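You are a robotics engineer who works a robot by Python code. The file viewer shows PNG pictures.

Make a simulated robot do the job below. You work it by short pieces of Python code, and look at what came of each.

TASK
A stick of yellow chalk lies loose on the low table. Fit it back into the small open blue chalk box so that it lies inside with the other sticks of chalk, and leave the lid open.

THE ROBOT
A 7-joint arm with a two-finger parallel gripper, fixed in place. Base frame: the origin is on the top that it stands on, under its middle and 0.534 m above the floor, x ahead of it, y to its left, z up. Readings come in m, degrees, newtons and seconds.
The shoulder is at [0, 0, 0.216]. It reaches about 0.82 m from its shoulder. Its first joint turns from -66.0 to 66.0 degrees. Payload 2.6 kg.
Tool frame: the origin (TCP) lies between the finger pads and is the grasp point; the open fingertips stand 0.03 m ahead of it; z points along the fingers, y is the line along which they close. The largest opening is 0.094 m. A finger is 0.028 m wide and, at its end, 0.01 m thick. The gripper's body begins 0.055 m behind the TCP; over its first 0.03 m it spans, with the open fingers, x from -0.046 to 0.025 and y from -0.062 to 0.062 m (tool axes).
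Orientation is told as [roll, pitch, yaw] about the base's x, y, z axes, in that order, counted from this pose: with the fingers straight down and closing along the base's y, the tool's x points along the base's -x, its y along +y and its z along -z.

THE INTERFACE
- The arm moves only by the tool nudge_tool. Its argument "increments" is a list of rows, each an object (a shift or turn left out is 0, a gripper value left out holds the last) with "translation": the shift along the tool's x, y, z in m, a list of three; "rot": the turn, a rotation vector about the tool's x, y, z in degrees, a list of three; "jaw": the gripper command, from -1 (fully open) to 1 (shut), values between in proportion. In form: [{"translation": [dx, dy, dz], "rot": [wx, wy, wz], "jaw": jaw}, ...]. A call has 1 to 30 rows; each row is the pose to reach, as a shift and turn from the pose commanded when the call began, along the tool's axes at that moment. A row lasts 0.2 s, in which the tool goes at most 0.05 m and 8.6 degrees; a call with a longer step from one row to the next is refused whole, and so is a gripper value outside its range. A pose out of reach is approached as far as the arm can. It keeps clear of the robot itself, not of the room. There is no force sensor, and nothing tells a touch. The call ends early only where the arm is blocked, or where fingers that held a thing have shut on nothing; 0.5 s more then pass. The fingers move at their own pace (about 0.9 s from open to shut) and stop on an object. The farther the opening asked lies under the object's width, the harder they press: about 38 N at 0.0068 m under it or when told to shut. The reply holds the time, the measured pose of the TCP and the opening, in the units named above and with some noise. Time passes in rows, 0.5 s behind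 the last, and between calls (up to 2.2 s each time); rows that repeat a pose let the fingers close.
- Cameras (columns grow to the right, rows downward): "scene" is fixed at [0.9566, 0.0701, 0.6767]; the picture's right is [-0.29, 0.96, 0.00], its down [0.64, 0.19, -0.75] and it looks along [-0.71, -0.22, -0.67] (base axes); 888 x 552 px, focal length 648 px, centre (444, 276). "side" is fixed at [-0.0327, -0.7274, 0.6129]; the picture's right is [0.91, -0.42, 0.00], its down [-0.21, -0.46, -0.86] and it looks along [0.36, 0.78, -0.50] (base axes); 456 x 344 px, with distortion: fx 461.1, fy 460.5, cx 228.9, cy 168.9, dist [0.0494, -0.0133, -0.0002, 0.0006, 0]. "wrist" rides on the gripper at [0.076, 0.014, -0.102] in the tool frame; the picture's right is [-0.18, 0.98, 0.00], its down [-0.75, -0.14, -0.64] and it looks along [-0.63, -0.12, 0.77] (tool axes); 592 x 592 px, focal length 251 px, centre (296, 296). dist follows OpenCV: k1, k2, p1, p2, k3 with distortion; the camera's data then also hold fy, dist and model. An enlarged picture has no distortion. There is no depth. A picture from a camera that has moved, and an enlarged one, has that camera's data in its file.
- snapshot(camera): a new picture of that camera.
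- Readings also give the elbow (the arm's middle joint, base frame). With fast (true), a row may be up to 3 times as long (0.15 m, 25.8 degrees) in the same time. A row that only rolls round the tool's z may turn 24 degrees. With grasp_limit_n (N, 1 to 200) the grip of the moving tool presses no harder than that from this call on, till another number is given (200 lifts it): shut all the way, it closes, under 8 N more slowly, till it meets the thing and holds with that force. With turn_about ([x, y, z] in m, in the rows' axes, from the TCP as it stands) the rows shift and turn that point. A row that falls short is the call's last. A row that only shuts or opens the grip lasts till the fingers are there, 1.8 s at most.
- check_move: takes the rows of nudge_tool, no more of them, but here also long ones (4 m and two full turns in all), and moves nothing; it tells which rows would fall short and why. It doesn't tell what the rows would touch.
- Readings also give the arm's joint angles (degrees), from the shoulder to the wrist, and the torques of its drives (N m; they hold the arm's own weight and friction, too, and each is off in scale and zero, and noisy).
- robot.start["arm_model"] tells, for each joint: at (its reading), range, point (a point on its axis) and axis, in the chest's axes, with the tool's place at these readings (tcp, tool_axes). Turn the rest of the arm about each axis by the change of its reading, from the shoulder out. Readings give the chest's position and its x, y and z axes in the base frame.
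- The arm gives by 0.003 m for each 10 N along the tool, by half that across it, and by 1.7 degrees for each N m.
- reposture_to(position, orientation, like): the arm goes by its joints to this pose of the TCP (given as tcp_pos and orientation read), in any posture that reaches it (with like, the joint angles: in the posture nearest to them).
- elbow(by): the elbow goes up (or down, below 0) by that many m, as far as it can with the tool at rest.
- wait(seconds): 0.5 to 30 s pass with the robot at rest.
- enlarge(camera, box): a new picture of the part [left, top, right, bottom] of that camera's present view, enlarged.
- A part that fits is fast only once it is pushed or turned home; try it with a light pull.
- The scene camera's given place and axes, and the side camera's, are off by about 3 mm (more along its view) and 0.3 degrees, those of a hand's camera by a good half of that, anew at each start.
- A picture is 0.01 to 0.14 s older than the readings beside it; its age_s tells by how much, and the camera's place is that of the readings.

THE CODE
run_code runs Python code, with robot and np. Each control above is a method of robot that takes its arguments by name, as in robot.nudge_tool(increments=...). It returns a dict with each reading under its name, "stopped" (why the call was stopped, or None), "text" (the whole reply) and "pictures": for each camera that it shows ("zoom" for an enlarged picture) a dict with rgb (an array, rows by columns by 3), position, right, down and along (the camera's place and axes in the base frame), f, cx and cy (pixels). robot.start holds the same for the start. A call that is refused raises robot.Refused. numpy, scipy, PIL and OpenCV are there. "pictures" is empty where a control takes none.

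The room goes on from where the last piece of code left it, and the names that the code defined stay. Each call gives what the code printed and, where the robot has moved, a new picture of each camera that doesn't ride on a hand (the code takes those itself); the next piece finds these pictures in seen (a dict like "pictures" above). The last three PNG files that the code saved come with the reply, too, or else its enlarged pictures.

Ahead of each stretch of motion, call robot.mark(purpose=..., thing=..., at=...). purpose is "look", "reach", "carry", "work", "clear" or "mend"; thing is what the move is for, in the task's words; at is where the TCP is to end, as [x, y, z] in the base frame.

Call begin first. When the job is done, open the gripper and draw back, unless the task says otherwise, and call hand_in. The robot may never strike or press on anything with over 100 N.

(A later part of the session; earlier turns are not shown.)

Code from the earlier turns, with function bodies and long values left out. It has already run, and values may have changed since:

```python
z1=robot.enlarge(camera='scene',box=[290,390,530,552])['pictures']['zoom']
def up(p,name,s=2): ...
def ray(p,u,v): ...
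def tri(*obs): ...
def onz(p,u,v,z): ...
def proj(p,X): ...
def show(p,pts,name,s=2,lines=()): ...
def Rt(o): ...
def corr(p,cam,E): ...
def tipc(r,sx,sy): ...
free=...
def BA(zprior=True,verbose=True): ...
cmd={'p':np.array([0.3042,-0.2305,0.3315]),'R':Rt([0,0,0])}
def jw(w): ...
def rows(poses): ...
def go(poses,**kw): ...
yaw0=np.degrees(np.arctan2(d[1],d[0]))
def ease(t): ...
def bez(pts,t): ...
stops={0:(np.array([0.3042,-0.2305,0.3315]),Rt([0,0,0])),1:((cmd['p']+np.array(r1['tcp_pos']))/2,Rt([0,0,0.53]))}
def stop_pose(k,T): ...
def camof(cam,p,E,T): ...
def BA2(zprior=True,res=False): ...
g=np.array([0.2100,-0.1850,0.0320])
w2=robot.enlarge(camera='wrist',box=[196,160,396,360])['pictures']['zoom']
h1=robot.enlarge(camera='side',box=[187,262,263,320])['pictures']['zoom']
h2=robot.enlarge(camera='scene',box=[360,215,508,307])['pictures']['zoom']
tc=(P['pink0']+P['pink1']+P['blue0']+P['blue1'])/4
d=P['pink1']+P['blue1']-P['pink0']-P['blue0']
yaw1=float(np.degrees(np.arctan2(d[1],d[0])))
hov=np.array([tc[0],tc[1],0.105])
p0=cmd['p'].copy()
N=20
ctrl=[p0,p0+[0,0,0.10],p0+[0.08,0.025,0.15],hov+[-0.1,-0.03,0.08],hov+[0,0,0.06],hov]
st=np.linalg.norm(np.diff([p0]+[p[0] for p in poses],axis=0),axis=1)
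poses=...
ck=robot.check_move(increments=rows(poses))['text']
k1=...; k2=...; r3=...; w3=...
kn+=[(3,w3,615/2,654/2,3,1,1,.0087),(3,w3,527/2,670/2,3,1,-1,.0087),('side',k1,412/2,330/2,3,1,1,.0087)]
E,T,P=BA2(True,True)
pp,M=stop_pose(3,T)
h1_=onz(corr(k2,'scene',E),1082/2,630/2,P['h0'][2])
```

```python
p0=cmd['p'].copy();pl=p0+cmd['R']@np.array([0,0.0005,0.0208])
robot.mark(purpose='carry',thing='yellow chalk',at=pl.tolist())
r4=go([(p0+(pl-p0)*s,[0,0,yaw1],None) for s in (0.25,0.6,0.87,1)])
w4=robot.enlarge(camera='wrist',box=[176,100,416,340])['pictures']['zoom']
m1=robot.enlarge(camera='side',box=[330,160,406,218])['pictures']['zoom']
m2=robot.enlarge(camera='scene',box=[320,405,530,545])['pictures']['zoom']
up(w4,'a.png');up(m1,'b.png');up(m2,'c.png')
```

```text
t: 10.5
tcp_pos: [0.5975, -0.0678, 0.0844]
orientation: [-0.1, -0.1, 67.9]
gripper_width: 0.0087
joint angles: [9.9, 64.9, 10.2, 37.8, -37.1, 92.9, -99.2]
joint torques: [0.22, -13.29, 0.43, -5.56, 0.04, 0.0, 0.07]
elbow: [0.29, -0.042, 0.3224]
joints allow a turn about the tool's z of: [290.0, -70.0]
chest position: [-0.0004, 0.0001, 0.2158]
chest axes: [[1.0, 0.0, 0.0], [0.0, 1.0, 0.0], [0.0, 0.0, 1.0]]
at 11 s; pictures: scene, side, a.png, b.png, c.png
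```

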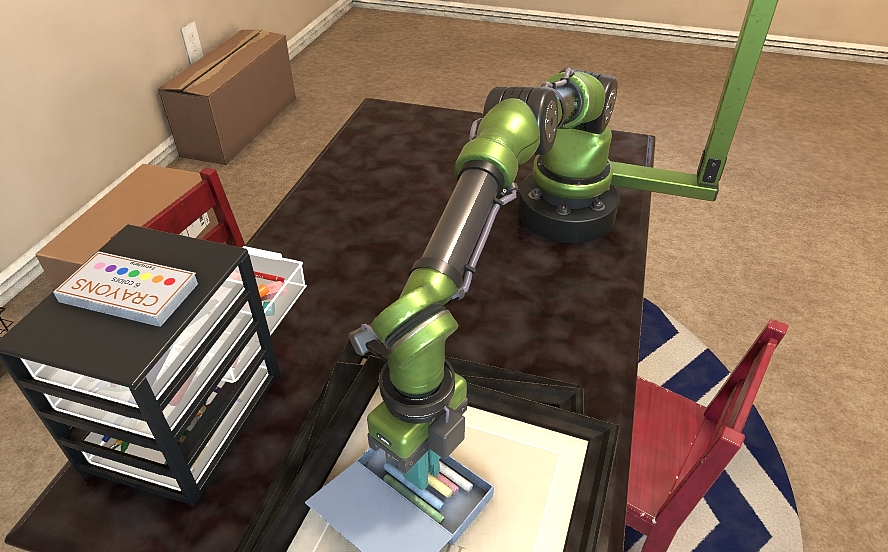

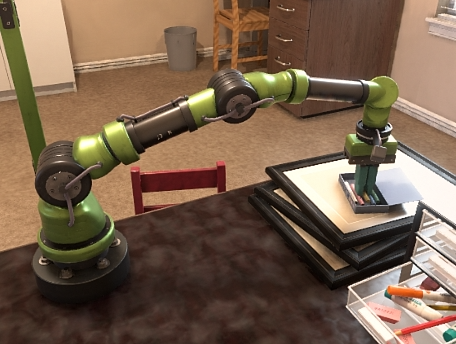

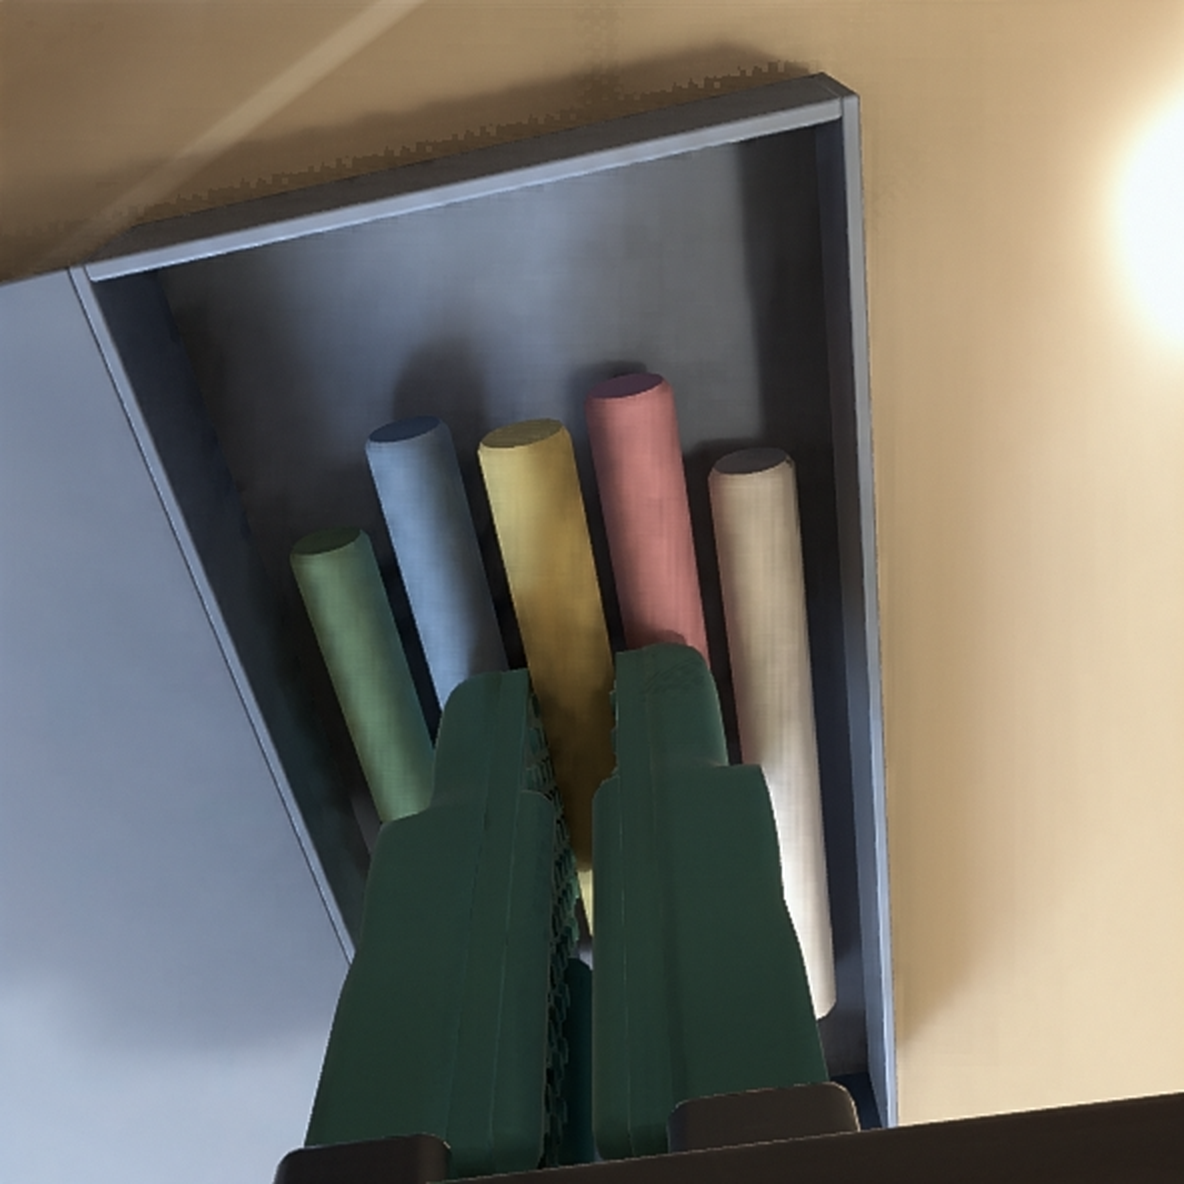

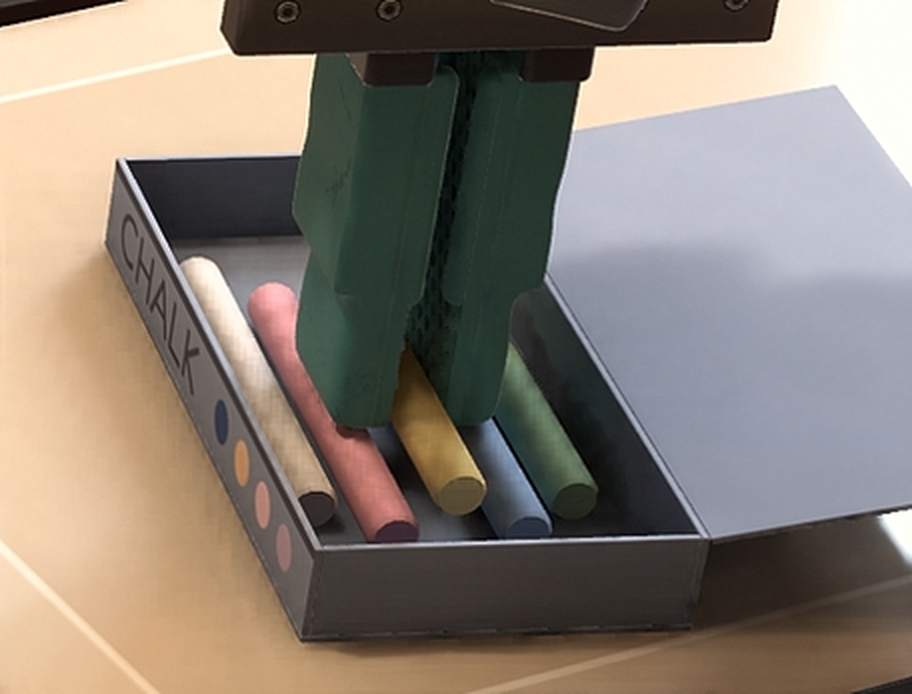

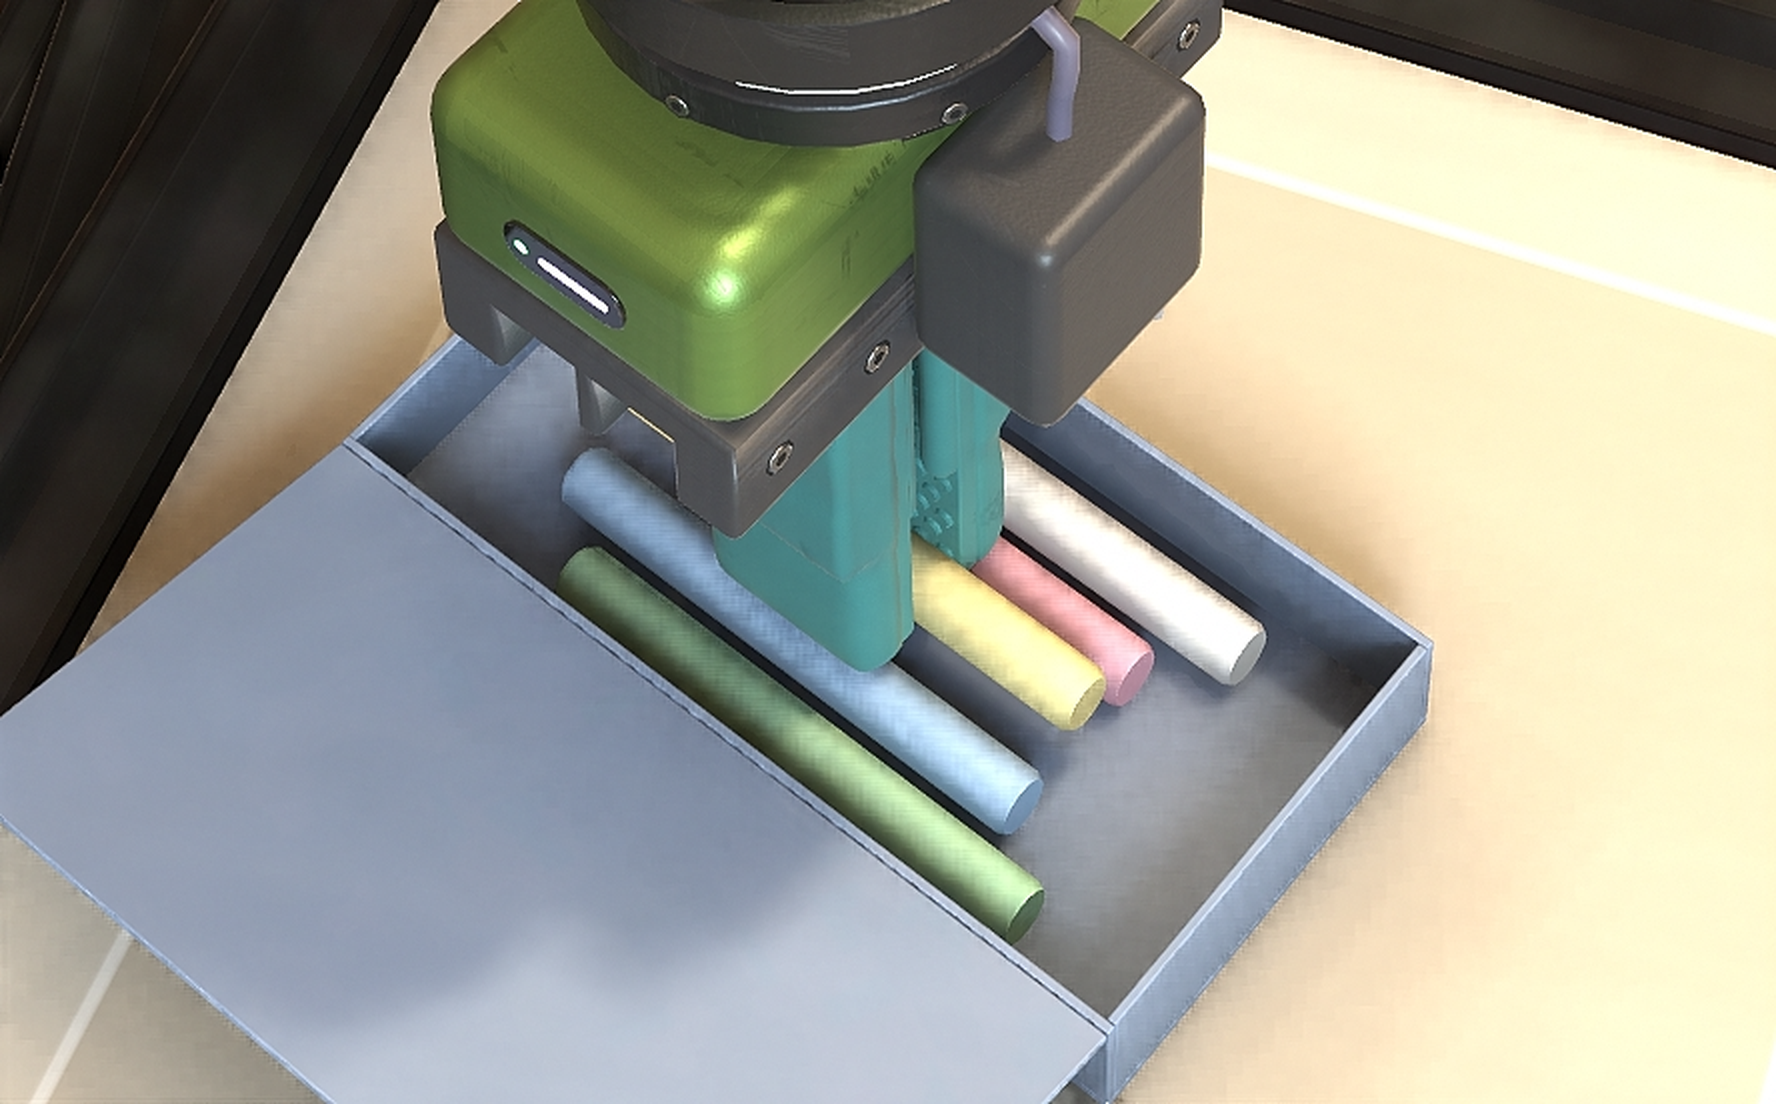

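```python
p0=cmd['p'].copy();end=p0+[-0.06,0.0,0.14]
robot.mark(purpose='clear',thing='yellow chalk',at=end.tolist())
r5=go([(p0,[0,0,yaw1],0.016)])
if r5['gripper_width']>0.013:
    N=9;poses=[]
    for i in range(1,N+1):
        p=bez([p0,p0+[0,0,0.05],p0+[0,0,0.10],end],ease(i/N))
        poses.append((p,[0,0,yaw1],0.016 if p[2]-p0[2]<0.03 else 0.094))
    r6=go(poses)
n1=robot.enlarge(camera='side',box=[330,160,406,218])['pictures']['zoom']
n2=robot.enlarge(camera='scene',box=[290,390,530,552])['pictures']['zoom']
up(n1,'a.png');up(n2,'b.png',1)
```

```text
t: 11.3
tcp_pos: [0.5975, -0.0678, 0.0845]
orientation: [-0.1, -0.1, 68.2]
gripper_width: 0.0162
joint angles: [9.9, 64.9, 10.2, 37.8, -37.2, 92.9, -99.5]
joint torques: [-0.09, -12.82, 0.23, -5.74, -0.03, 0.02, 0.04]
elbow: [0.2909, -0.0459, 0.3232]
joints allow a turn about the tool's z of: [290.0, -70.0]
chest position: [-0.0004, 0.0001, 0.2158]
chest axes: [[1.0, 0.0, 0.0], [0.0, 1.0, 0.0], [0.0, 0.0, 1.0]]
t: 13.4
tcp_pos: [0.5367, -0.0676, 0.2255]
orientation: [-0.2, 0.1, 68.2]
gripper_width: 0.0941
joint angles: [11.4, 42.6, 9.0, 53.0, -38.0, 102.1, -104.1]
joint torques: [-0.03, -10.54, 0.41, -6.06, -0.06, 0.08, -0.02]
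elbow: [0.2263, -0.0404, 0.4286]
joints allow a turn about the tool's z of: [350.0, -70.0]
chest position: [-0.0004, 0.0001, 0.2158]
chest axes: [[1.0, 0.0, 0.0], [0.0, 1.0, 0.0], [0.0, 0.0, 1.0]]
at 13 s; pictures: scene, side, a.png, b.png
```

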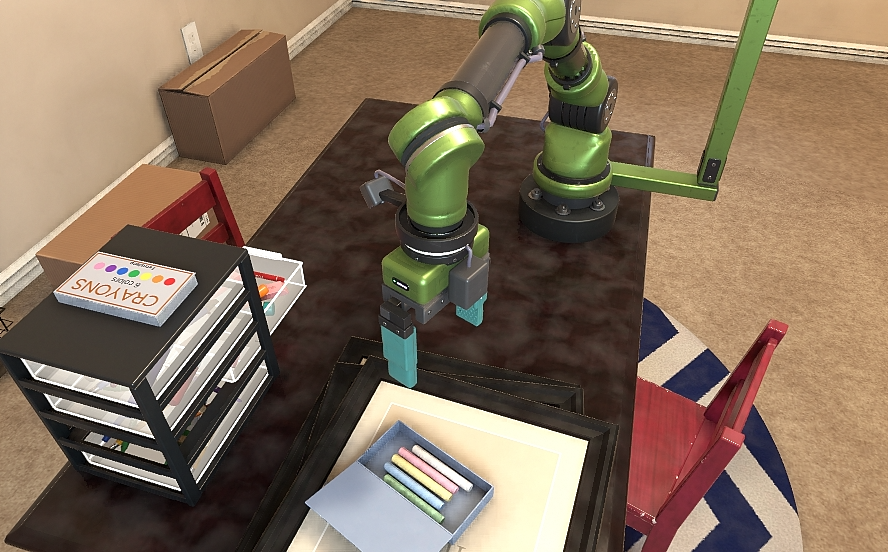

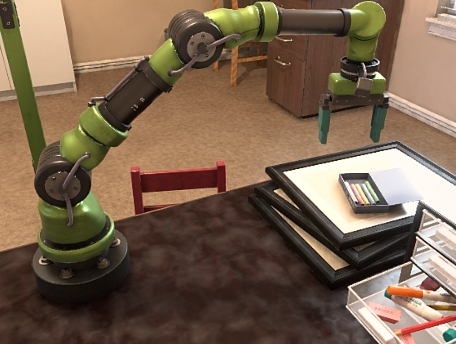

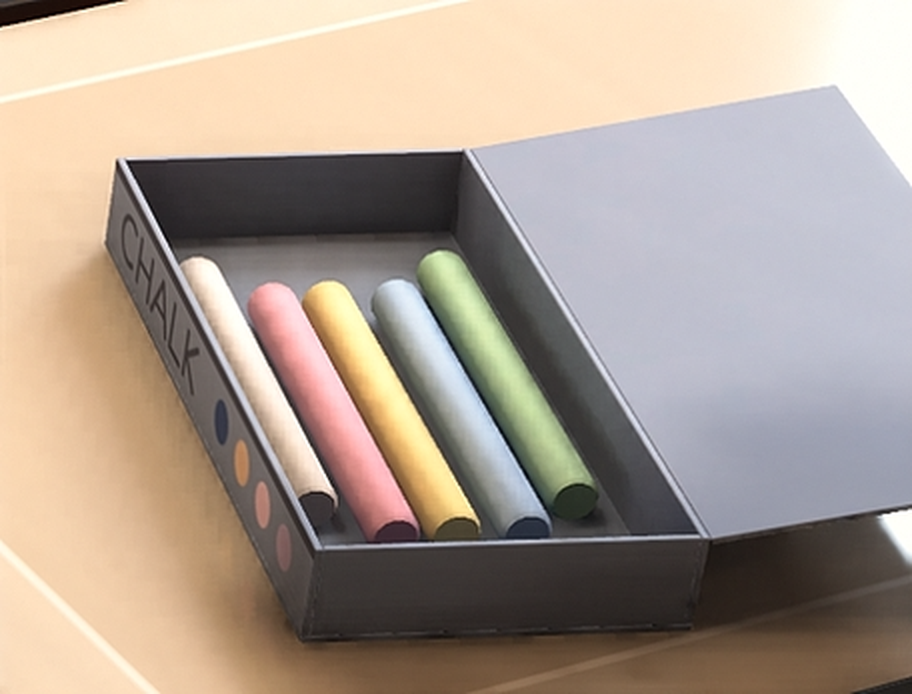

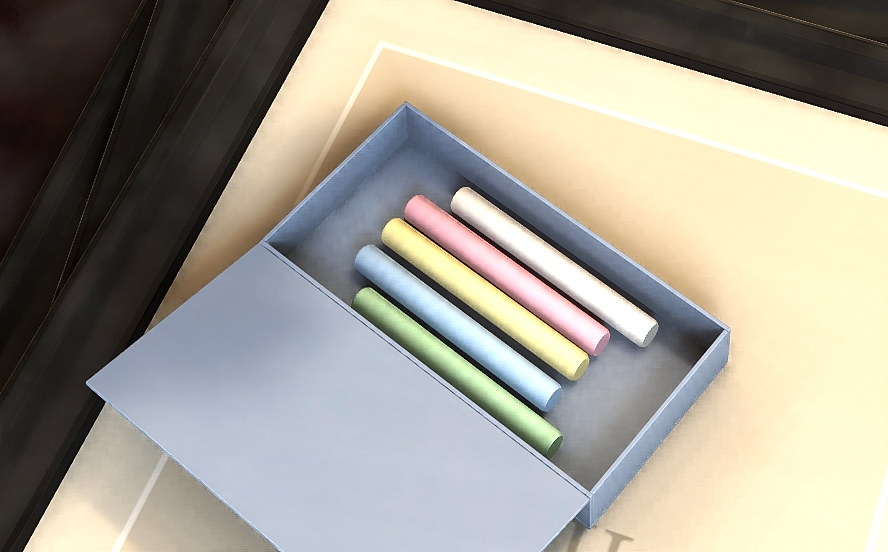

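Request:
hand_in()

```text
Handed in.
```

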